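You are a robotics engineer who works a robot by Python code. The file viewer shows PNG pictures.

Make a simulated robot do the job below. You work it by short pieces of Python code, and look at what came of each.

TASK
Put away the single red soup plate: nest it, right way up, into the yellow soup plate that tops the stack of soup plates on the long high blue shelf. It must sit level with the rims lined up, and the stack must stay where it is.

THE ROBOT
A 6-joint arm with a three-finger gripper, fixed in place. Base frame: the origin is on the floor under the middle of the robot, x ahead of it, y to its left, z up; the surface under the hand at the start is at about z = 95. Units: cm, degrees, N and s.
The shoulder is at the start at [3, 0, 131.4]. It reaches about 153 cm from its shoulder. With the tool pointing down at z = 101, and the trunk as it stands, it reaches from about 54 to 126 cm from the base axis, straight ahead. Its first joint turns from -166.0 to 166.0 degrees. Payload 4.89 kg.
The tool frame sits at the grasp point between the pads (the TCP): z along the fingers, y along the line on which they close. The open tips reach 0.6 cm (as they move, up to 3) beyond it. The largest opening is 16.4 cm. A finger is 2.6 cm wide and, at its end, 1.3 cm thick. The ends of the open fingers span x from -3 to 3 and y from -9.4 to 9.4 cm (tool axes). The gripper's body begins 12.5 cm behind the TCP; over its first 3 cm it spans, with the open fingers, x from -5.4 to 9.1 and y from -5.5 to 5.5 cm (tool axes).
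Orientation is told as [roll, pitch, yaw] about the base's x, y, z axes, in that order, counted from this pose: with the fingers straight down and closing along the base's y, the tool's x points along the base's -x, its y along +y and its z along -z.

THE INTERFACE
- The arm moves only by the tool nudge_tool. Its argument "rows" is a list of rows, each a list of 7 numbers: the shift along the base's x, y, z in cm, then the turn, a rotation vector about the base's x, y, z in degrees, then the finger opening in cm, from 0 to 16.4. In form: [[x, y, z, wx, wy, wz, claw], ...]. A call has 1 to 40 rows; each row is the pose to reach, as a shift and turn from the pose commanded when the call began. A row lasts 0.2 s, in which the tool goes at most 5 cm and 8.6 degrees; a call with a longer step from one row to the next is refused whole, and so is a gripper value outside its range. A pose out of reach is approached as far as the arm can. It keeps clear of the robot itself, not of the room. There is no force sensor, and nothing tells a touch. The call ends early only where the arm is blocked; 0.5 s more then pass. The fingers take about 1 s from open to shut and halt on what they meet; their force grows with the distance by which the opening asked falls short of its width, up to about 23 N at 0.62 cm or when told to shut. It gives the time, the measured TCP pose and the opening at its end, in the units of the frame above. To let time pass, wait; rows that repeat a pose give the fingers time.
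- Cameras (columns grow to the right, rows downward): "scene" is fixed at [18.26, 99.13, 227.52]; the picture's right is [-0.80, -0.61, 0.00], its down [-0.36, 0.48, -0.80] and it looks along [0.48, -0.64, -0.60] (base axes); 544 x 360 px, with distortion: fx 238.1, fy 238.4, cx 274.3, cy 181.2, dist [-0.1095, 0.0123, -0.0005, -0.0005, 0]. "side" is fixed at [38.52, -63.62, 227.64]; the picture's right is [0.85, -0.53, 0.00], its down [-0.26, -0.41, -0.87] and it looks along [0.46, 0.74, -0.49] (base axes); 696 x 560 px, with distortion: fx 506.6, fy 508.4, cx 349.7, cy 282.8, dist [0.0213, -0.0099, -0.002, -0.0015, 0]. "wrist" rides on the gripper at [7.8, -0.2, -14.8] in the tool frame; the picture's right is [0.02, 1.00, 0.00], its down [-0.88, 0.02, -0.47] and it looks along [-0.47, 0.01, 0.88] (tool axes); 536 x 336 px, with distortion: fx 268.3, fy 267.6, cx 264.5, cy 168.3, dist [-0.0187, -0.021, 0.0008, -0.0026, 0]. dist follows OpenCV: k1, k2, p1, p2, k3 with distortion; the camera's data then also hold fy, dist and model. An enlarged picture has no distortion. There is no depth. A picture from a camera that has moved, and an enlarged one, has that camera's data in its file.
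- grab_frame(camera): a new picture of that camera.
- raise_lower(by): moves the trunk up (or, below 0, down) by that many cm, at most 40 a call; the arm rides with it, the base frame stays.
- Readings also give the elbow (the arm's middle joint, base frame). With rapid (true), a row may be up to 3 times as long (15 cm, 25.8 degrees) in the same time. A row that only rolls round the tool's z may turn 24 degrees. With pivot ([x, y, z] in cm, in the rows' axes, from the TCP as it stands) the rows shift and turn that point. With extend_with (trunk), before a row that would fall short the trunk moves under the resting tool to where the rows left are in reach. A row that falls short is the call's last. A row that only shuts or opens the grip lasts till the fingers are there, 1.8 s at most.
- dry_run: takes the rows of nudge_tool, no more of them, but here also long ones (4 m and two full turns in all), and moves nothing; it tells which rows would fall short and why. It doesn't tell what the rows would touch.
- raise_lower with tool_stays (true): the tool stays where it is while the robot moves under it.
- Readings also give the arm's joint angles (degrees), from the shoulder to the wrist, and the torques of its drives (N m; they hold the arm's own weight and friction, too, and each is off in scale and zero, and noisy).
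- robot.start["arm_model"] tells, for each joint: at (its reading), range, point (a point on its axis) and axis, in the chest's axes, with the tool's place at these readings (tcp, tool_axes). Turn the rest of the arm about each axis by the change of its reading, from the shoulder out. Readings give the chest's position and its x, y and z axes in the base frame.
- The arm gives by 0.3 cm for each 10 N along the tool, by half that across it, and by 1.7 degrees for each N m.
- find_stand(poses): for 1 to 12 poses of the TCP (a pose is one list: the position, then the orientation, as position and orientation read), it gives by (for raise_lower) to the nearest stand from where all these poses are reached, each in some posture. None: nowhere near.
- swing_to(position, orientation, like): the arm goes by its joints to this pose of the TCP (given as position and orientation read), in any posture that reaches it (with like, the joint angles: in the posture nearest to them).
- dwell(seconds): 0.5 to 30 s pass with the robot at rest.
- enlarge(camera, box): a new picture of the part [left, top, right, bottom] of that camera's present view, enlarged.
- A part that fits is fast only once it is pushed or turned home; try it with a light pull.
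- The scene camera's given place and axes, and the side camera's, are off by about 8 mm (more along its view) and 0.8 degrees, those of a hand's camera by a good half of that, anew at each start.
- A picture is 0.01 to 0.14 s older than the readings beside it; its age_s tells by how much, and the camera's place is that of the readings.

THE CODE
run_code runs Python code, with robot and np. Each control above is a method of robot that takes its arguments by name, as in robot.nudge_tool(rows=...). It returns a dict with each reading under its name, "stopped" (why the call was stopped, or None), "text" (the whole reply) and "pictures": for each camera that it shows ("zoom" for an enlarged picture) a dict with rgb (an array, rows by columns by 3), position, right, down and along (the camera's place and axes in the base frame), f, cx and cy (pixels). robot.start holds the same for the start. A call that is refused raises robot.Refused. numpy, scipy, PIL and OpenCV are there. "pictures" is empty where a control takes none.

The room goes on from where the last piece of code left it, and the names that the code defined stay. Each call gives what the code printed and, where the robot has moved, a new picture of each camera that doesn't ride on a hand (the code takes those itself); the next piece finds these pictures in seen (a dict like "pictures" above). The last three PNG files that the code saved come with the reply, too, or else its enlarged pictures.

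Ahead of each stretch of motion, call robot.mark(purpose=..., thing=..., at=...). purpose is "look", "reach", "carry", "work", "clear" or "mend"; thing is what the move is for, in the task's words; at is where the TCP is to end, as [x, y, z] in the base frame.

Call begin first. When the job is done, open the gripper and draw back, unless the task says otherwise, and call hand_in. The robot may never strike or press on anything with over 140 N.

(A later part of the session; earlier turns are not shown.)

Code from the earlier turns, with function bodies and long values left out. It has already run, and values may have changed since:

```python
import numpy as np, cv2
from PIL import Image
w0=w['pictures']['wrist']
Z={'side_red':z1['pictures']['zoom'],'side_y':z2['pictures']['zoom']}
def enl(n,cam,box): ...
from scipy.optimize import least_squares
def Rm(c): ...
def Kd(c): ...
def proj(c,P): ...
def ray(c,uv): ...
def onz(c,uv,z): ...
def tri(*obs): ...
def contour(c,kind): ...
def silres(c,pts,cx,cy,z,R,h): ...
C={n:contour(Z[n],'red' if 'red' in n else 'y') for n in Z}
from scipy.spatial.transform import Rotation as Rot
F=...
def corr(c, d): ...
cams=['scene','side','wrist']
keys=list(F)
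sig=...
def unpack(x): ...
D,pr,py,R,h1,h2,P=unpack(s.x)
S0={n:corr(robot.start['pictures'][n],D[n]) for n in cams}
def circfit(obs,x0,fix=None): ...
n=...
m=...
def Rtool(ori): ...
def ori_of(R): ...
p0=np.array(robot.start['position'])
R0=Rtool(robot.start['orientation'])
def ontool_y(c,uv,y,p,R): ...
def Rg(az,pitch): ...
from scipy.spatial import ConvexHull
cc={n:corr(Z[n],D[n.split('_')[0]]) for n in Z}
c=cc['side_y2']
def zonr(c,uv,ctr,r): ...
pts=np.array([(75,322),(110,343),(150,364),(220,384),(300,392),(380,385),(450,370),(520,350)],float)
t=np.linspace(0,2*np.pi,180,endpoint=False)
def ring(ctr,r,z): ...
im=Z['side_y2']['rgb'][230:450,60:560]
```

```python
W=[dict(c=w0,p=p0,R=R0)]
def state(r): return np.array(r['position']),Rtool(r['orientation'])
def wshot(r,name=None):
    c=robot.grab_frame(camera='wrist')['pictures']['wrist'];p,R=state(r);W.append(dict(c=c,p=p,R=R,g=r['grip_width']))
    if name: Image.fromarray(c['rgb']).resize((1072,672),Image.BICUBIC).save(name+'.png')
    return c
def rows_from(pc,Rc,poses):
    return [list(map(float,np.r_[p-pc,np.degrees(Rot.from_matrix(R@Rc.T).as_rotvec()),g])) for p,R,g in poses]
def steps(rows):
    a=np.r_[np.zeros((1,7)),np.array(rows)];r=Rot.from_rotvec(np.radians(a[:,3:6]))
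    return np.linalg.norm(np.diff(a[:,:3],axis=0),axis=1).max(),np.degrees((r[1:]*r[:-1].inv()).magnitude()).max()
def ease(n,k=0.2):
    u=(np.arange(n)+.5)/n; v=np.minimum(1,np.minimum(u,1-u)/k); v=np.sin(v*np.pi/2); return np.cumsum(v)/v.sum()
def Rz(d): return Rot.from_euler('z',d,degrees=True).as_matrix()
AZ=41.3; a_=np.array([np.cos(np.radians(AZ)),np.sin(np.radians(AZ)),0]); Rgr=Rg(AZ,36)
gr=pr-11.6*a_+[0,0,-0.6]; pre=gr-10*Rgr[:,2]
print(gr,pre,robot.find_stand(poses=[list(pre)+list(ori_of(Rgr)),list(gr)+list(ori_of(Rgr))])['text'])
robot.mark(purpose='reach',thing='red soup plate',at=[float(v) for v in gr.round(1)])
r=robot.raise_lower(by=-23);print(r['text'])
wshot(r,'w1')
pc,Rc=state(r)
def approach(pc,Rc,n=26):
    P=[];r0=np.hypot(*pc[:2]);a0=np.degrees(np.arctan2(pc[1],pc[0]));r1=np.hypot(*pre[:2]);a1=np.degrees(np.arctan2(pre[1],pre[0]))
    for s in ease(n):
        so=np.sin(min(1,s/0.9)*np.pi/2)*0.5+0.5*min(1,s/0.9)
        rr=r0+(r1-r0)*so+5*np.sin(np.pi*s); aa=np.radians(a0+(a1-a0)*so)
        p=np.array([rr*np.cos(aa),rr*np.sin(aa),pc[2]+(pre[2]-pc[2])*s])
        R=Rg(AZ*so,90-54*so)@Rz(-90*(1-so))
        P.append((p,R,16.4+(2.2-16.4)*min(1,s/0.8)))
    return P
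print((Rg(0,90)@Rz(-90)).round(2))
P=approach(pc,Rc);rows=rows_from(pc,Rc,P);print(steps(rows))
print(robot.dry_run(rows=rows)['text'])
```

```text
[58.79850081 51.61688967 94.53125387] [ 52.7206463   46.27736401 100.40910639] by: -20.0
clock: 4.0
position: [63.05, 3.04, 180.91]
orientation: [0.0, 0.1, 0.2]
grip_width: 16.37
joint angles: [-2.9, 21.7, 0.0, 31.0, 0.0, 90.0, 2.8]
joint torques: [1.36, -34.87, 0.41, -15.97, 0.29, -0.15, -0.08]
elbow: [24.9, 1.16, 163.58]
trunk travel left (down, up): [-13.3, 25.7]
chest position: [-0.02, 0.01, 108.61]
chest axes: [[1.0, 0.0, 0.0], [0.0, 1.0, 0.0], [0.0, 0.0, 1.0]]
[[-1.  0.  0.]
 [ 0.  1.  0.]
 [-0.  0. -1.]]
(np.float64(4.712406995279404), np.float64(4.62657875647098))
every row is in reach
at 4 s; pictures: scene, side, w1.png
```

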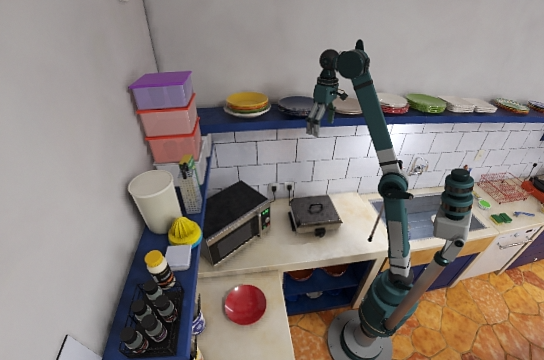

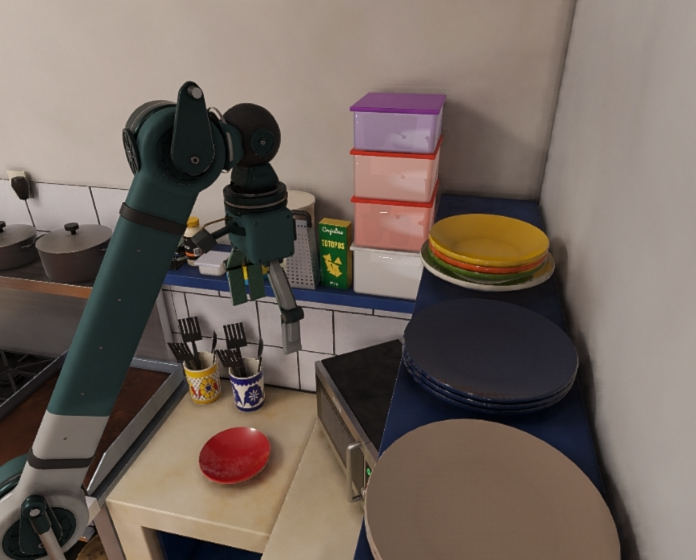

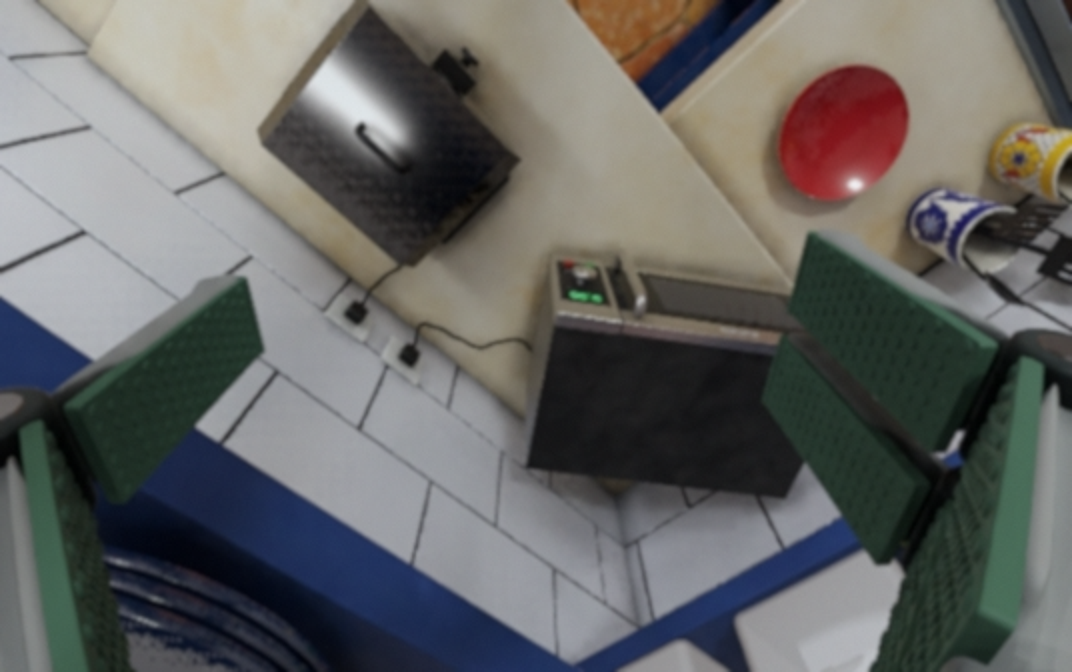

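```python
TP={'wrist_red':(p0,R0),'wrist_y':(p0,R0),'wrist_mw':(p0,R0)}
enl('wrist_red1','wrist',[375,22,470,112]);TP['wrist_red1']=(pc,Rc)
C['wrist_red1']=contour(Z['wrist_red1'],'red')
r=robot.nudge_tool(rows=rows);print(r['text'])
cmd=(P[-1][0],P[-1][1])
wshot(r,'w2')
enl('side_g2','side',[130,400,300,537])
enl('scene_g2','scene',[215,270,335,350])
```

```text
wrist_red1 (332, 536, 3) {'position': array([ 55.13,   2.74, 195.67]), 'right': array([-2.490e-02,  9.996e-01,  1.000e-04]), 'down': array([0.8814, 0.022 , 0.4719]), 'along': array([ 0.4717,  0.0119, -0.8816]), 'f': 922.0, 'cx': -293.9, 'cy': 527.4, 'age_s': 0.046}
clock: 9.7
position: [52.65, 46.25, 100.39]
orientation: [54.1, 0.0, -48.9]
grip_width: 2.23
joint angles: [-44.0, 9.6, 0.0, 154.2, -3.9, 35.9, 94.8]
joint torques: [1.24, -25.18, 0.33, -16.72, 0.08, -2.87, -0.03]
elbow: [9.95, 6.64, 166.9]
joints allow a turn about the tool's z of: [70.0, -260.0]
trunk travel left (down, up): [-13.3, 25.7]
chest position: [-0.02, 0.01, 108.61]
chest axes: [[1.0, 0.0, 0.0], [0.0, 1.0, 0.0], [0.0, 0.0, 1.0]]
side_g2 (562, 696, 3) {'position': array([ 38.52, -63.62, 227.64]), 'right': array([ 0.8505, -0.526 ,  0.    ]), 'down': array([-0.2554, -0.413 , -0.8742]), 'along': array([ 0.4598,  0.7435, -0.4856]), 'f': 2084.4, 'cx': 898.9, 'cy': -478.8, 'age_s': 0.024}
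scene_g2 (358, 544, 3) {'position': array([ 18.26,  99.13, 227.52]), 'right': array([-0.7957, -0.6056,  0.    ]), 'down': array([-0.3645,  0.4789, -0.7986]), 'along': array([ 0.4837, -0.6355, -0.6018]), 'f': 940.9, 'cx': 268.4, 'cy': -356.0, 'age_s': 0.017}
at 10 s; pictures: scene, side, w2.png, side_g2.png, scene_g2.png
```

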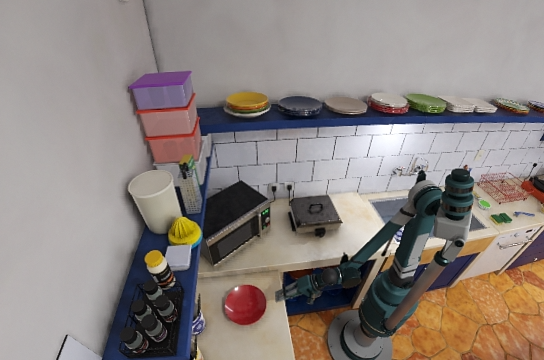

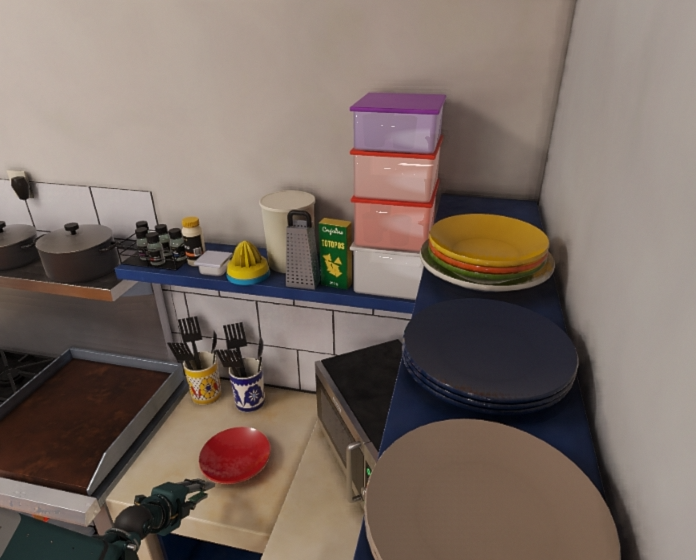

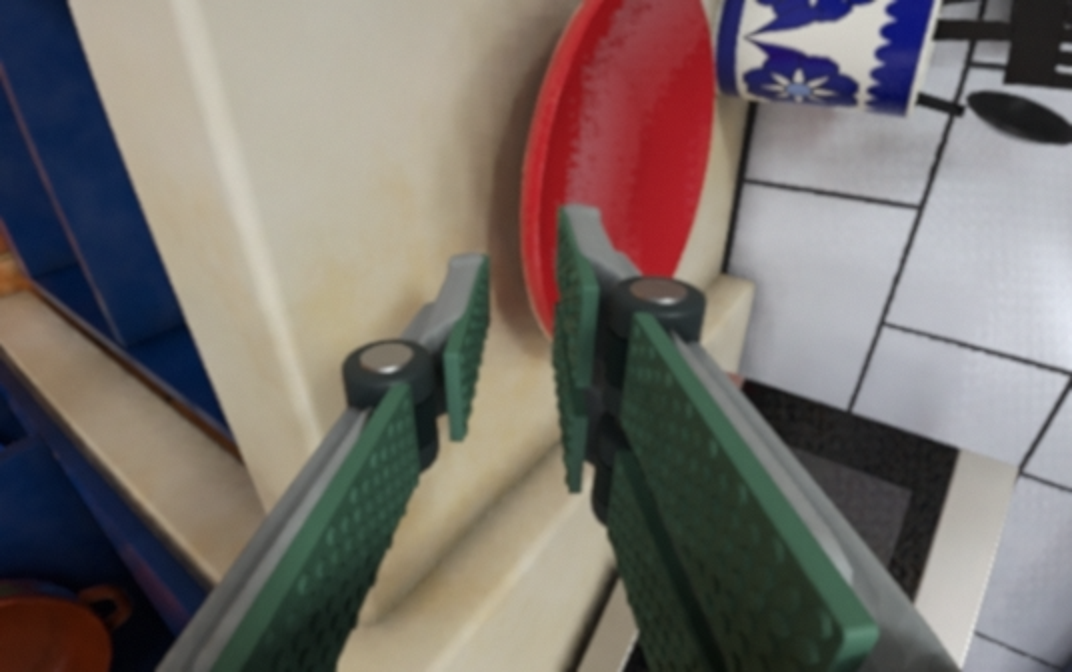

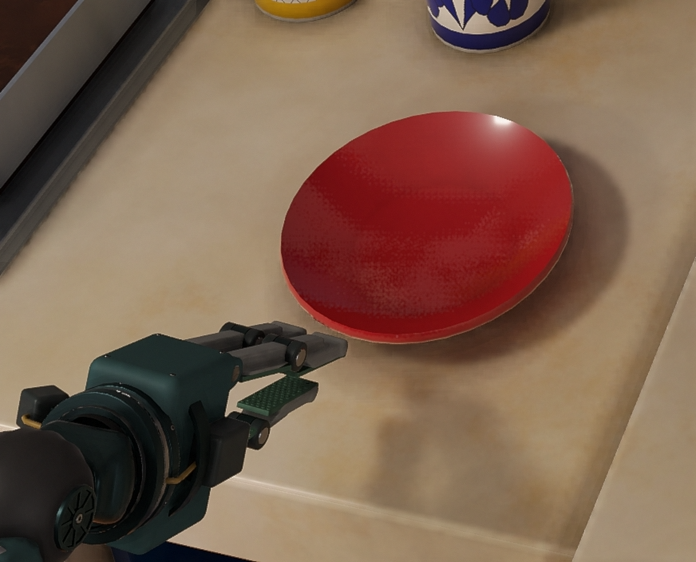

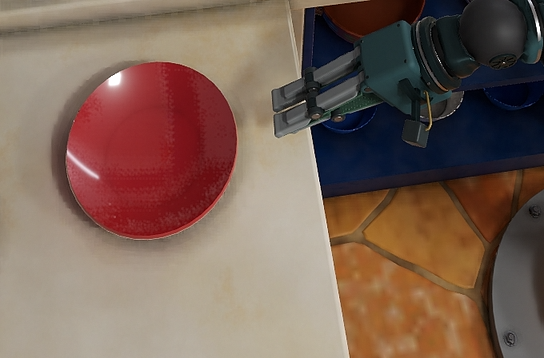

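```python
p2,R2=state(r)
enl('wrist_red2','wrist',[170,0,400,180]);TP['wrist_red2']=(p2,R2)
enl('wrist_f2','wrist',[165,90,365,255]);TP['wrist_f2']=(p2,R2)
enl('side_f2','side',[150,455,250,535])
enl('scene_f2','scene',[250,275,330,325])
Image.fromarray(Z['wrist_red2']['rgb']).resize((1072,664),Image.BICUBIC).save('a.png')
Image.fromarray(Z['wrist_f2']['rgb']).resize((1072,664),Image.BICUBIC).save('b.png')
A=Image.new('RGB',(1400,600));A.paste(Image.fromarray(Z['side_f2']['rgb']),(0,0));A.paste(Image.fromarray(Z['scene_f2']['rgb']),(700,0));A.save('c.png')
```

```text
wrist_red2 (332, 536, 3) {'position': array([ 38.41,  44.15, 108.8 ]), 'right': array([0.4258, 0.4025, 0.8104]), 'down': array([ 0.3   , -0.9078,  0.2932]), 'along': array([ 0.8536,  0.1182, -0.5073]), 'f': 480.4, 'cx': 228.5, 'cy': 310.7, 'age_s': 0.027}
wrist_f2 (332, 536, 3) {'position': array([ 38.41,  44.15, 108.8 ]), 'right': array([0.4258, 0.4025, 0.8104]), 'down': array([ 0.3   , -0.9078,  0.2932]), 'along': array([ 0.8536,  0.1182, -0.5073]), 'f': 533.8, 'cx': 266.1, 'cy': 157.5, 'age_s': 0.027}
side_f2 (562, 696, 3) {'position': array([ 38.52, -63.62, 227.64]), 'right': array([ 0.8505, -0.526 ,  0.    ]), 'down': array([-0.2554, -0.413 , -0.8742]), 'along': array([ 0.4598,  0.7435, -0.4856]), 'f': 3545.5, 'cx': 1389.7, 'cy': -1194.5, 'age_s': 0.024}
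scene_f2 (358, 544, 3) {'position': array([ 18.26,  99.13, 227.52]), 'right': array([-0.7957, -0.6056,  0.    ]), 'down': array([-0.3645,  0.4789, -0.7986]), 'along': array([ 0.4837, -0.6355, -0.6018]), 'f': 1534.2, 'cx': 164.6, 'cy': -615.3, 'age_s': 0.017}
at 10 s; pictures: a.png, b.png, c.png
```

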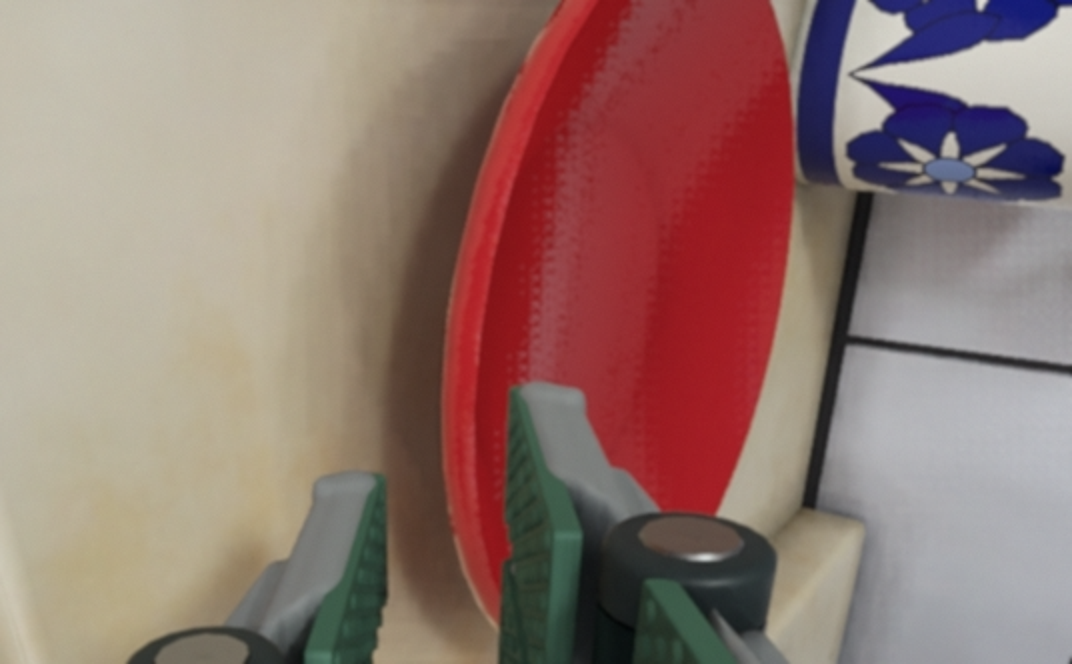

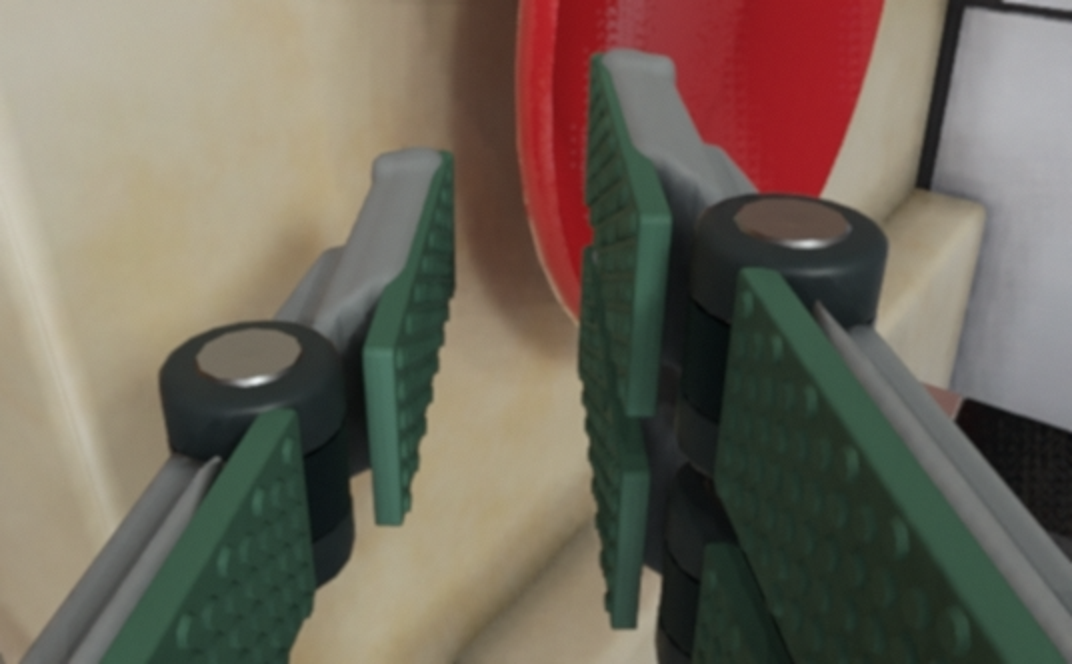

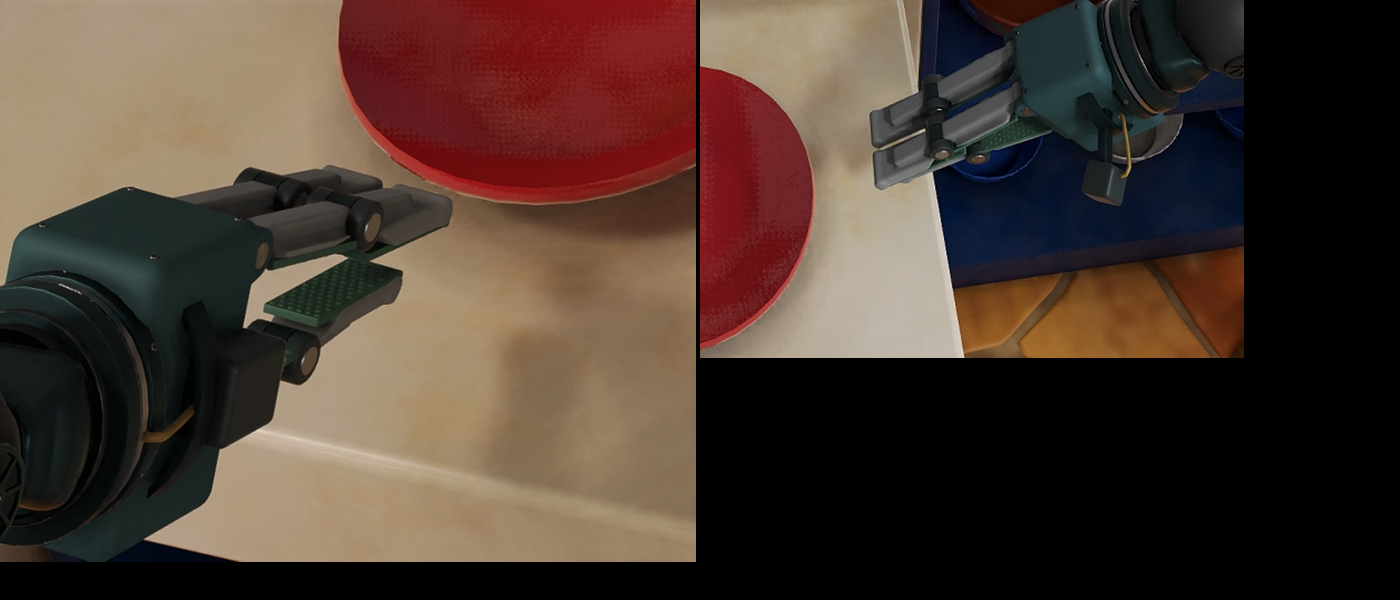

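```python
Z['wrist_0']=w0
h2x=lambda *a: np.array(a,float)/2-.25
# (image, pose, opening, tipvar, x, side, outer, base, uv, sigma px)
FO=[]
def addf(n,pose,g,k,lst,sg):
    for x,sd,out,base,uv in lst: FO.append((n,pose,g,k,x,sd,out,base,np.array(uv,float),sg))
addf('wrist_f2',(p2,R2),2.23,1,[(1.3,-1,0,0,h2x(453,153)),(-1.3,-1,0,0,h2x(454,290)),(1.3,-1,0,1,h2x(392,347)),(-1.3,-1,0,1,h2x(403,523)),(3,1,0,0,h2x(592,56)),(3,1,0,1,h2x(640,214)),(.4,1,0,1,h2x(629,414)),(-.4,1,0,0,h2x(584,249)),(-3,1,0,0,h2x(579,368)),(-.4,1,0,1,h2x(624,474)),(-3,1,0,1,h2x(613,627))],2.5)
addf('wrist_0',(p0,R0),16.37,0,[(1.3,-1,0,0,h2x(246,277)),(-1.3,-1,0,0,h2x(263,342)),(1.3,-1,0,1,h2x(75,407)),(-1.3,-1,0,1,h2x(124,497)),(3,1,0,0,h2x(810,233)),(.4,1,0,0,h2x(788,308)),(3,1,0,1,h2x(995,347)),(.4,1,0,1,h2x(945,455)),(-.4,1,0,0,h2x(782,338)),(-3,1,0,0,h2x(765,400)),(-.4,1,0,1,h2x(927,482)),(-3,1,0,1,h2x(882,562))],2.5)
addf('side_f2',(p2,R2),2.23,1,[(-1.3,-1,0,0,(403,272)),(-1.3,-1,0,1,(318,320)),(1.3,-1,0,1,(264,305)),(-3,1,1,0,(452,201)),(-.4,1,1,0,(400,184)),(.4,1,1,0,(381,180)),(3,1,1,0,(331,165))],3)
addf('scene_f2',(p2,R2),2.23,1,[(3,1,1,0,(176,186)),(.4,1,1,0,(173,152)),(-.4,1,1,0,(173,146)),(-3,1,1,0,(170,112))],2.5)
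addf('side_grip',(p0,R0),16.37,0,[(3,1,0,0,(253,460)),(.4,1,0,0,(296,455)),(-.4,1,0,0,(307,450)),(-3,1,0,0,(351,444)),(1.3,-1,1,0,(403,547)),(-1.3,-1,1,0,(455,540))],3)
addf('scene_grip2',(p0,R0),16.37,0,[(1.3,-1,0,0,(362,265)),(-1.3,-1,0,0,(330,262)),(3,1,1,0,(272,320)),(.4,1,1,0,(238,313)),(-.4,1,1,0,(229,311)),(-3,1,1,0,(194,304))],3)
C['wrist_red2']=h2x((557,6),(520,75),(484,160),(457,260),(443,380),(446,480),(772,3),(788,70),(795,160),(788,260),(770,350),(745,440),(718,510))
TOPE={'wrist_red2':h2x((590,12),(553,75),(520,150),(497,230),(482,320),(477,420),(484,520),(497,590))}
def topres(c,pts,p,R):
    uv=proj(c,ring(p,R,p[2]));E=ConvexHull(uv).equations;return (pts@E[:,:2].T+E[:,2]).max(1)
def fpt(g,zt,L,x,sd,out,base,xs=0): return np.array([x*(1-xs),sd*(g/2+1.2*out),zt-L*base])
def f(x,show=False):
    D,pr,py,R,h1,h2,P=unpack(x[:-4]); zt=x[-4:-2];L=x[-2];xs=x[-1]; r=[D[c]/sig[c] for c in cams]+[[(zt[0]-.55)/.15]]
    cc={n:corr(Z[n],D[n.split('_')[0]]) for n in Z}
    for n in C:
        p,h=(pr,h1) if 'red' in n else (py,h2)
        if n=='wrist_red2': e=silres(cc[n],C[n],*p,R,h)-.5
        else: e=silres(cc[n],C[n][::16],*p,R,h)/Z[n]['f']*1000/2
        r.append(e)
        if show: print(n,e.mean().round(2),e.std().round(2))
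    for n in TOPE:
        r.append(topres(cc[n],TOPE[n],pr,R-.05))
        if show: print(r[-1].round(1))
    for k,p in zip(keys,P):
        for n,uv in F[k].items(): r.append((proj(cc[n],p)[0]-uv)/2)
    for n,(pp,RR),g,k,x_,sd,out,base,uv,sg in FO:
        e=proj(cc[n],pp+RR@fpt(g,zt[k],L,x_,sd,out,base,xs))[0]-uv; r.append(e/sg)
        if show: print(n,x_,sd,out,base,e.round(1))
    return np.concatenate(r)
x0=np.r_[np.concatenate([D[c] for c in cams]),pr,py,11.6,1,1.1,np.concatenate([tri(*[(Z[n],uv) for n,uv in F[k].items()])[0] for k in keys]),.55,2.8,7,0]
sb=least_squares(f,x0,loss='soft_l1'); D,pr,py,RP,h1,h2,_=unpack(sb.x[:-4]);f(sb.x,True)
print({k:v.round(2) for k,v in D.items()},pr,py,RP,h1,h2,sb.x[-4:])
cov=np.linalg.inv(sb.jac.T@sb.jac); print(np.sqrt(np.diag(cov))[18:27].round(2))
for dz in (0,-1.05): print('rim in tool',((pr-RP*a_+[0,0,dz]-p2)@R2).round(2))
```

```text
side_red 0.03 0.15
side_y 0.05 0.26
scene_red 0.09 0.17
scene_y -0.06 0.29
wrist_red -0.06 0.74
wrist_y -0.13 0.52
wrist_red1 0.32 0.91
wrist_red2 -0.2 0.71
[-1.3 -0.6  0.9  1.   0.2 -1.  -1.2  1.4]
wrist_f2 1.3 -1 0 0 [ 3.5 -1.8]
wrist_f2 -1.3 -1 0 0 [ 4.4 -2.7]
wrist_f2 1.3 -1 0 1 [15.   2.1]
wrist_f2 -1.3 -1 0 1 [13.3  3.4]
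wrist_f2 3 1 0 0 [ 2.7 -1.7]
wrist_f2 3 1 0 1 [-4.8  1.1]
wrist_f2 0.4 1 0 1 [-5.3  2.5]
wrist_f2 -0.4 1 0 0 [ 2.8 -3.8]
wrist_f2 -3 1 0 0 [ 2.8 -1.1]
wrist_f2 -0.4 1 0 1 [-4.5 -0.1]
wrist_f2 -3 1 0 1 [-3.7  2.5]
wrist_0 1.3 -1 0 0 [-1.3 -2.1]
wrist_0 -1.3 -1 0 0 [-0.3  2.6]
wrist_0 1.3 -1 0 1 [ 0.2 -0.5]
wrist_0 -1.3 -1 0 1 [-0.9  4. ]
wrist_0 3 1 0 0 [ 0.4 -4. ]
wrist_0 0.4 1 0 0 [ 1.1 -1.1]
wrist_0 3 1 0 1 [-5.1 -4.5]
wrist_0 0.4 1 0 1 [-5.8 -1.8]
wrist_0 -0.4 1 0 0 [ 1.1 -4.8]
wrist_0 -3 1 0 0 [ 0.8 -2.2]
wrist_0 -0.4 1 0 1 [-3.9 -0.3]
wrist_0 -3 1 0 1 [-1.6  1.7]
side_f2 -1.3 -1 0 0 [-0.9 -1. ]
side_f2 -1.3 -1 0 1 [ 0.2 -4.4]
side_f2 1.3 -1 0 1 [ 0.7 -4.3]
side_f2 -3 1 1 0 [-1.1 -2.1]
side_f2 -0.4 1 1 0 [-1.   1.1]
side_f2 0.4 1 1 0 [2.1 0.9]
side_f2 3 1 1 0 [0.8 2.2]
scene_f2 3 1 1 0 [-1.9 -2.4]
scene_f2 0.4 1 1 0 [-1.2  0.5]
scene_f2 -0.4 1 1 0 [-1.8 -2.9]
scene_f2 -3 1 1 0 [-1.   1.2]
side_grip 3 1 0 0 [-0.8  0.5]
side_grip 0.4 1 0 0 [-1.8 -2. ]
side_grip -0.4 1 0 0 [-0.2  0.7]
side_grip -3 1 0 0 [-3.8 -0.5]
side_grip 1.3 -1 1 0 [3.4 1.6]
side_grip -1.3 -1 1 0 [-1.5 -1.9]
scene_grip2 1.3 -1 0 0 [ 0.2 -1.2]
scene_grip2 -1.3 -1 0 0 [ 1.  -3.2]
scene_grip2 3 1 1 0 [-0.1 -1.7]
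scene_grip2 0.4 1 1 0 [-0.2 -1.1]
scene_grip2 -0.4 1 1 0 [-1.5 -1.1]
scene_grip2 -3 1 1 0 [ 0.6 -0.3]
{'scene': array([-0.29, -0.66, -0.37, -0.4 ,  0.32, -0.3 ]), 'side': array([-0.53,  0.14,  0.14, -0.47, -0.16,  0.7 ]), 'wrist': array([ 0.35,  0.45,  0.39,  0.15, -0.48,  0.48])} [67.51965763 59.56574583 94.98074972] [111.14609704   1.98111439 184.86579888] 11.59727129290673 0.9810634537664014 1.1206265276444503 [0.1542633  2.43954446 6.75108356 0.02974913]
[0.14 0.1  0.1  0.14 0.12 0.18 0.02 0.05 0.07]
rim in tool [0.22 0.52 9.94]
rim in tool [ 0.22 -0.33 10.56]
at 10 s; pictures: none, as the robot has not moved
```

```python
def fpt2(g,zt,L,x,sd,out,base,xs,dg,toe): return np.array([x*(1-xs),sd*(g/2+dg+toe*base+1.2*out),zt-L*base])
def f(x,show=False):
    D,pr,py,R,h1,h2,P=unpack(x[:-10]); zt=x[-10:-8];L=x[-8];xs=x[-7];dg=x[-6:-4];toe=x[-4:].reshape(2,2); r=[D[c]/sig[c] for c in cams]+[[(zt[0]-.5)/.15],dg/.15,toe.ravel()/.3,(toe[:,0]-toe[:,1])/.1]
    cc={n:corr(Z[n],D[n.split('_')[0]]) for n in Z}
    for n in C:
        p,h=(pr,h1) if 'red' in n else (py,h2)
        if n=='wrist_red2': e=silres(cc[n],C[n],*p,R,h)-.5
        else: e=silres(cc[n],C[n][::16],*p,R,h)/Z[n]['f']*1000/2
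        r.append(e)
        if show: print(n,e.mean().round(2),e.std().round(2))
    for n in TOPE: r.append(topres(cc[n],TOPE[n],pr,R-.05))
    for k,p in zip(keys,P):
        for n,uv in F[k].items(): r.append((proj(cc[n],p)[0]-uv)/2)
    for n,(pp,RR),g,k,x_,sd,out,base,uv,sg in FO:
        e=proj(cc[n],pp+RR@fpt2(g,zt[k],L,x_,sd,out,base,xs,dg[k],toe[k,int(sd>0)]))[0]-uv; r.append(e/sg)
        if show and n=='wrist_f2': print(n,x_,sd,out,base,e.round(1))
    return np.concatenate(r)
sb2=least_squares(f,np.r_[sb.x,np.zeros(6)],loss='soft_l1'); D,pr,py,RP,h1,h2,_=unpack(sb2.x[:-10]);f(sb2.x,True)
print({k:v.round(2) for k,v in D.items()},pr,py,RP,h1,h2,sb2.x[-10:].round(2))
for dz in (0,-1.05): print('rim in tool',((pr-RP*a_+[0,0,dz]-p2)@R2).round(2))
c=corr(Z['wrist_f2'],D['wrist'])
def ontool_x(c,uv,x,p,R):
    o=(c['position']-p)@R; r=ray(c,uv)@R
    return o+r*((x-o[0])/r[:,0])[:,None]
print('thumb',ontool_x(c,h2x((453,153),(374,160),(374,182),(345,245),(392,347)),1.26,p2,R2).round(2))
print('thumb rib',ontool_x(c,h2x((325,251),(275,318)),.7,p2,R2).round(2))
print('knuckle',ontool_x(c,h2x((250,357),(160,375)),1.55,p2,R2).round(2))
print('finger',ontool_x(c,h2x((592,56),(673,60),(640,214)),2.92,p2,R2).round(2))
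```

```text
side_red 0.03 0.12
side_y 0.03 0.25
scene_red 0.05 0.18
scene_y -0.06 0.29
wrist_red -0.1 0.84
wrist_y -0.08 0.5
wrist_red1 0.3 0.96
wrist_red2 -0.11 0.58
wrist_f2 1.3 -1 0 0 [ 1.2 -0.2]
wrist_f2 -1.3 -1 0 0 [ 2.1 -0.9]
wrist_f2 1.3 -1 0 1 [1.  0.9]
wrist_f2 -1.3 -1 0 1 [0.3 1.6]
wrist_f2 3 1 0 0 [ 0.5 -0.2]
wrist_f2 3 1 0 1 [0.6 1. ]
wrist_f2 0.4 1 0 1 [-0.6  1.6]
wrist_f2 -0.4 1 0 0 [ 0.7 -2. ]
wrist_f2 -3 1 0 0 [0.6 0.8]
wrist_f2 -0.4 1 0 1 [ 0.1 -1.3]
wrist_f2 -3 1 0 1 [0.3 0.7]
{'scene': array([-0.18, -0.39, -0.54, -0.28,  0.25, -0.34]), 'side': array([-0.21,  0.26,  0.09, -0.36, -0.36,  0.49]), 'wrist': array([ 0.43,  0.37,  0.22,  0.05, -0.46,  0.38])} [67.46621072 59.61598824 95.06877384] [111.15486441   2.12610271 185.02374014] 11.603445387872274 0.9911524558836164 1.1644087008908373 [0.15 2.45 6.64 0.02 0.04 0.01 0.13 0.38 0.25 0.2 ]
rim in tool [0.29 0.58 9.88]
rim in tool [ 0.29 -0.27 10.5 ]
thumb [[ 1.26 -1.17  2.48]
 [ 1.26 -2.45  2.08]
 [ 1.26 -2.32  1.08]
 [ 1.26 -2.39 -1.33]
 [ 1.26 -1.41 -4.12]]
thumb rib [[ 0.7  -2.89 -0.32]
 [ 0.7  -3.17 -2.43]]
knuckle [[ 1.55 -2.83 -4.88]
 [ 1.55 -3.67 -5.27]]
finger [[ 2.92  1.12  2.55]
 [ 2.92  2.41  2.37]
 [ 2.92  1.33 -4.06]]
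at 10 s; pictures: none, as the robot has not moved
```

```python
tgt=cmd[0]+R2@np.array([.29,.32,11.05])
P=[]
for s in ease(9,.45):
    sl=min(1,s/0.5)
    P.append((cmd[0]+R2@np.array([.29*sl,.32*sl,11.05*s]),cmd[1],2.2))
rows=rows_from(*cmd,P);print(steps(rows),robot.dry_run(rows=rows)['text'],tgt)
robot.mark(purpose='reach',thing='red soup plate',at=[float(v) for v in tgt.round(1)])
r=robot.nudge_tool(rows=rows);print(r['text']);cmd=(P[-1][0],P[-1][1])
p3,R3=state(r);wshot(r,'w3')
enl('side_g3','side',[180,420,290,510])
enl('wrist_g3','wrist',[165,40,365,200]);TP['wrist_g3']=(p3,R3)
Image.fromarray(Z['wrist_g3']['rgb']).resize((1072,664),Image.BICUBIC).save('wrist_g3.png')
```

```text
(np.float64(1.8162943219240266), np.float64(0.0)) every row is in reach [59.41652136 52.50338634 94.18890518]
clock: 11.9
position: [59.38, 52.36, 94.02]
orientation: [54.0, 0.0, -48.9]
grip_width: 2.23
joint angles: [-43.8, 23.7, 0.0, 159.6, -3.6, 36.1, 94.5]
joint torques: [1.17, -34.33, 0.48, -14.75, 0.09, -2.7, -0.02]
elbow: [20.1, 16.15, 162.91]
joints allow a turn about the tool's z of: [70.0, -260.0]
trunk travel left (down, up): [-13.3, 25.7]
chest position: [-0.03, 0.0, 108.61]
chest axes: [[1.0, 0.0, 0.0001], [0.0, 1.0, 0.0001], [-0.0001, -0.0001, 1.0]]
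side_g3 (562, 696, 3) {'position': array([ 38.52, -63.62, 227.64]), 'right': array([ 0.8505, -0.526 ,  0.    ]), 'down': array([-0.2554, -0.413 , -0.8742]), 'along': array([ 0.4598,  0.7435, -0.4856]), 'f': 3176.5, 'cx': 1063.9, 'cy': -855.3, 'age_s': 0.03}
wrist_g3 (332, 536, 3) {'position': array([ 45.19,  50.26, 102.59]), 'right': array([0.4271, 0.4039, 0.809 ]), 'down': array([ 0.2988, -0.9074,  0.2954]), 'along': array([ 0.8534,  0.1155, -0.5082]), 'f': 548.4, 'cx': 265.9, 'cy': 266.5, 'age_s': 0.033}
at 12 s; pictures: scene, side, w3.png, side_g3.png, wrist_g3.png
```

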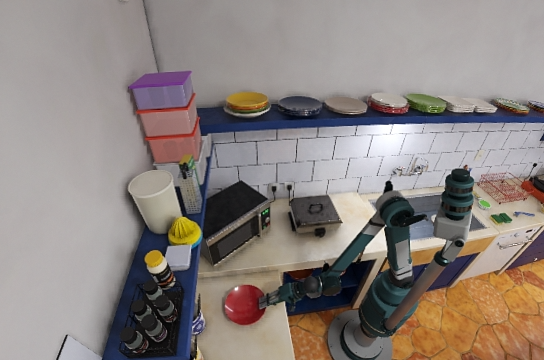

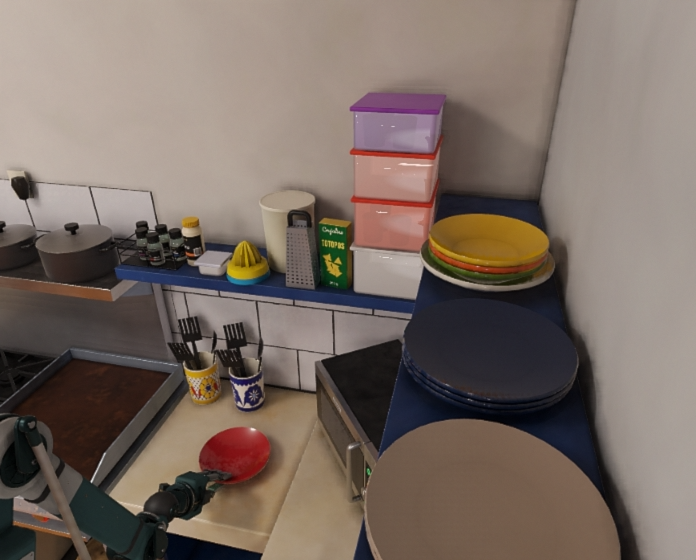

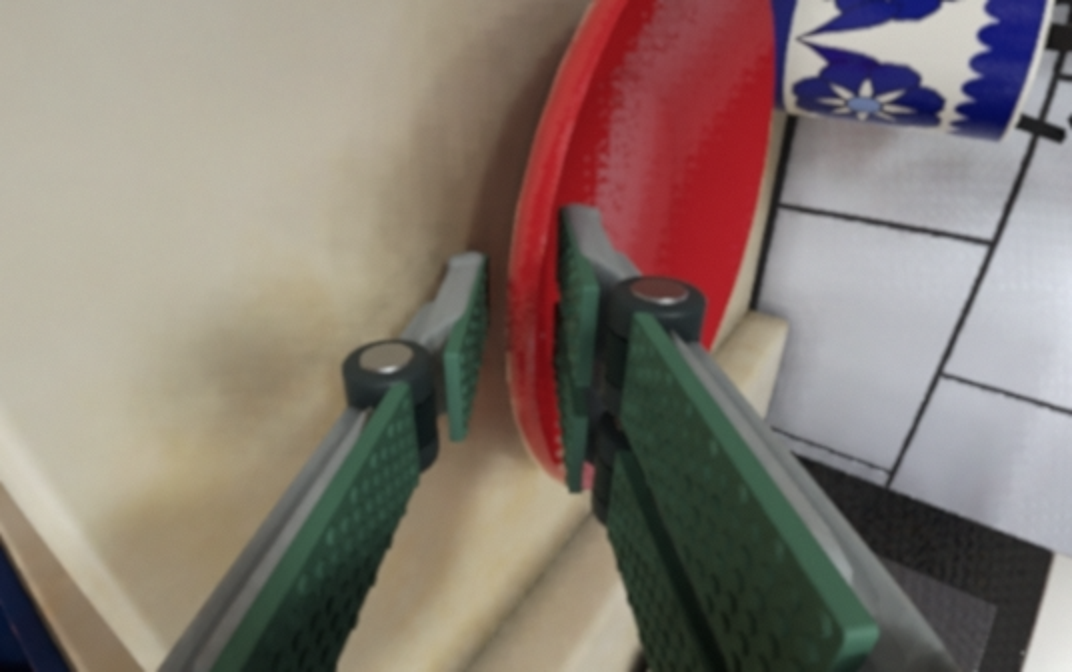

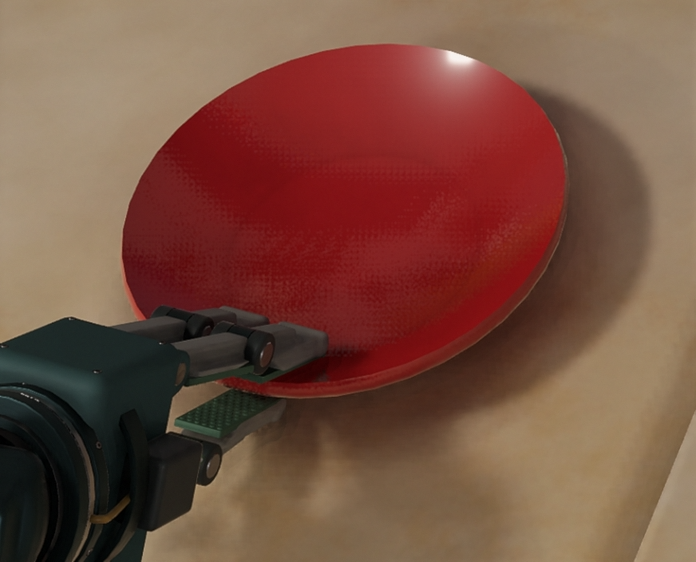

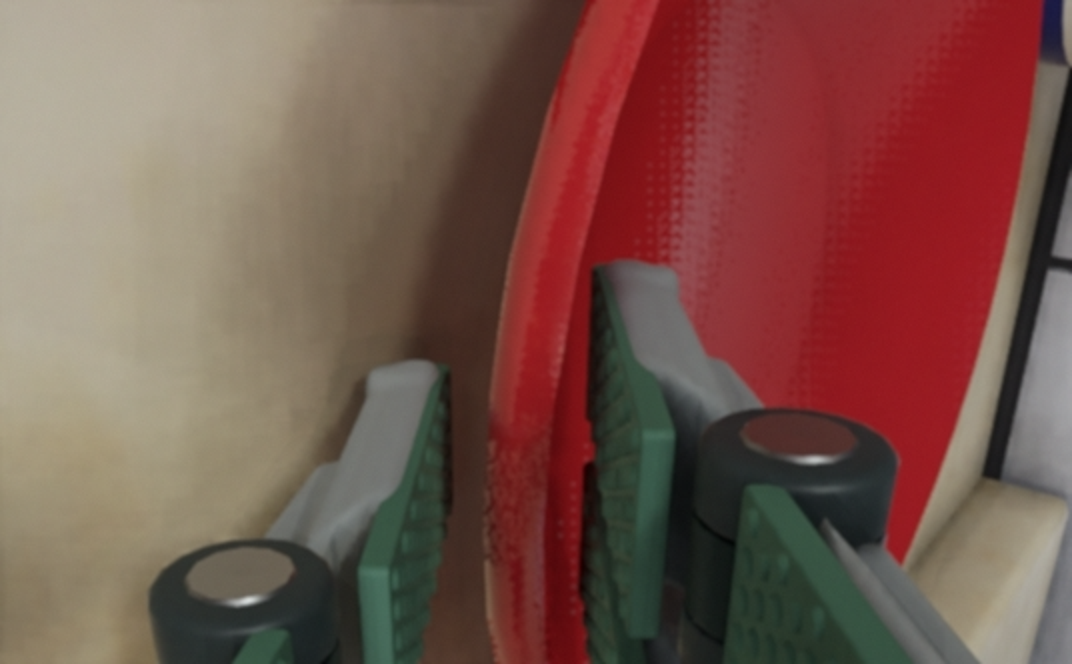

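```python
r=robot.nudge_tool(rows=[[0,0,0,0,0,0,0]]);print(r['text'])
p4,R4=state(r);wshot(r,'w4')
enl('side_g4','side',[180,420,290,510])
enl('wrist_g4','wrist',[165,40,365,200]);TP['wrist_g4']=(p4,R4)
Image.fromarray(Z['wrist_g4']['rgb']).resize((1072,664),Image.BICUBIC).save('wrist_g4.png')
```

```text
clock: 12.8
position: [59.39, 52.46, 94.12]
orientation: [54.0, 0.1, -48.9]
grip_width: 1.21
joint angles: [-43.7, 23.6, 0.0, 159.4, -3.5, 36.1, 94.5]
joint torques: [0.8, -35.94, 0.66, -12.57, 0.09, -0.99, -0.09]
elbow: [20.05, 16.47, 162.82]
joints allow a turn about the tool's z of: [70.0, -260.0]
trunk travel left (down, up): [-13.3, 25.7]
chest position: [-0.02, 0.0, 108.61]
chest axes: [[1.0, 0.0, 0.0], [0.0, 1.0, 0.0001], [0.0, -0.0001, 1.0]]
side_g4 (562, 696, 3) {'position': array([ 38.52, -63.62, 227.64]), 'right': array([ 0.8505, -0.526 ,  0.    ]), 'down': array([-0.2554, -0.413 , -0.8742]), 'along': array([ 0.4598,  0.7435, -0.4856]), 'f': 3176.5, 'cx': 1063.9, 'cy': -855.3, 'age_s': 0.044}
wrist_g4 (332, 536, 3) {'position': array([ 45.3 ,  50.42, 102.71]), 'right': array([0.4298, 0.4003, 0.8092]), 'down': array([ 0.2981, -0.909 ,  0.2913]), 'along': array([ 0.8522,  0.116 , -0.5101]), 'f': 548.4, 'cx': 265.9, 'cy': 266.5, 'age_s': 0.014}
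at 13 s; pictures: scene, side, w4.png, side_g4.png, wrist_g4.png
```

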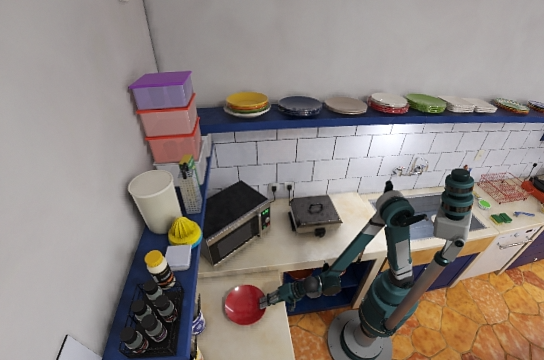

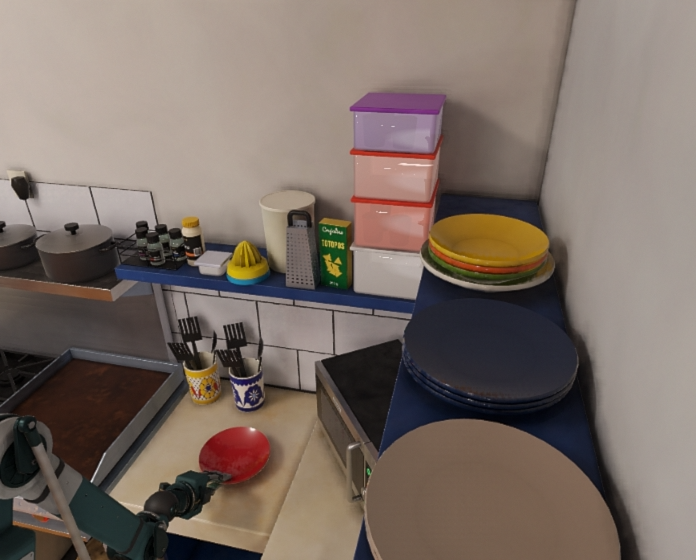

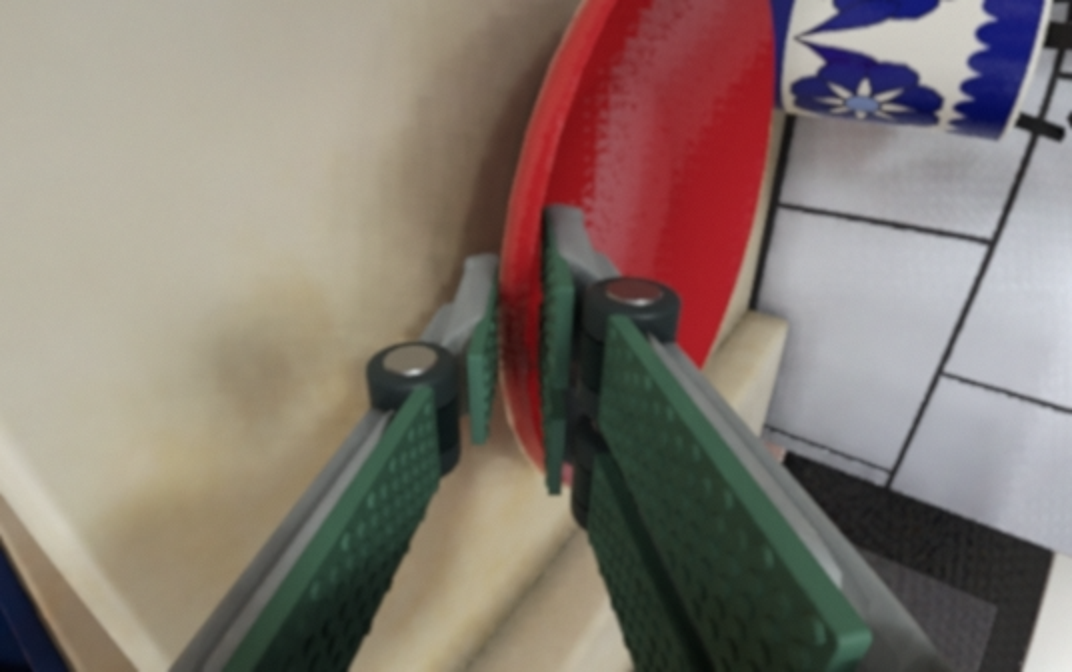

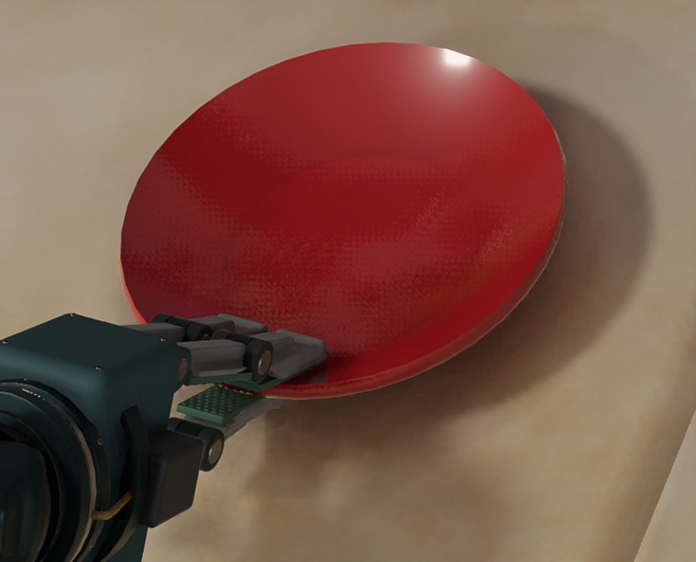

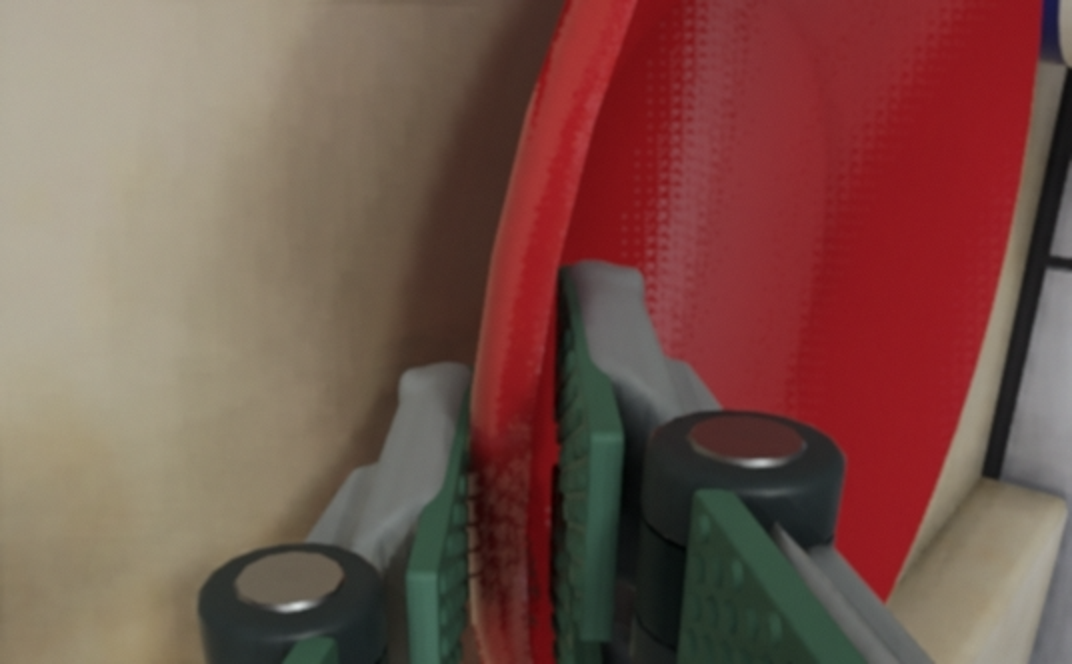

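```python
robot.mark(purpose='carry',thing='red soup plate',at=[100.0,2.0,188.0])
P=[(cmd[0]+np.array([0,0,12*s])-4*a_*s*s,cmd[1],0) for s in ease(10,.45)]
rows=rows_from(*cmd,P);print(steps(rows),robot.dry_run(rows=rows)['text'])
r=robot.nudge_tool(rows=rows);print(r['text']);cmd=(P[-1][0],P[-1][1])
p5,R5=state(r);wshot(r,'w5')
enl('side_g5','side',[165,385,281,478])
enl('scene_g5','scene',[200,255,300,322])
```

```text
(np.float64(1.9010165739263034), np.float64(0.0)) every row is in reach
clock: 15.2
position: [56.35, 49.87, 106.21]
orientation: [53.9, 0.0, -48.9]
grip_width: 0.02
joint angles: [-44.0, 6.1, 0.0, 143.2, -4.0, 36.2, 94.9]
joint torques: [1.14, -25.14, 0.64, -20.7, 0.03, -2.79, -0.03]
elbow: [7.51, 4.47, 167.37]
joints allow a turn about the tool's z of: [70.0, -260.0]
trunk travel left (down, up): [-13.3, 25.7]
chest position: [-0.04, 0.01, 108.61]
chest axes: [[1.0, 0.0, 0.0002], [0.0, 1.0, 0.0], [-0.0002, 0.0, 1.0]]
side_g5 (562, 696, 3) {'position': array([ 38.52, -63.62, 227.64]), 'right': array([ 0.8505, -0.526 ,  0.    ]), 'down': array([-0.2554, -0.413 , -0.8742]), 'along': array([ 0.4598,  0.7435, -0.4856]), 'f': 3054.4, 'cx': 1108.5, 'cy': -611.1, 'age_s': 0.036}
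scene_g5 (358, 544, 3) {'position': array([ 18.26,  99.13, 227.52]), 'right': array([-0.7957, -0.6056,  0.    ]), 'down': array([-0.3645,  0.4789, -0.7986]), 'along': array([ 0.4837, -0.6355, -0.6018]), 'f': 1158.2, 'cx': 396.9, 'cy': -363.1, 'age_s': 0.028}
at 15 s; pictures: scene, side, w5.png, side_g5.png, scene_g5.png
```

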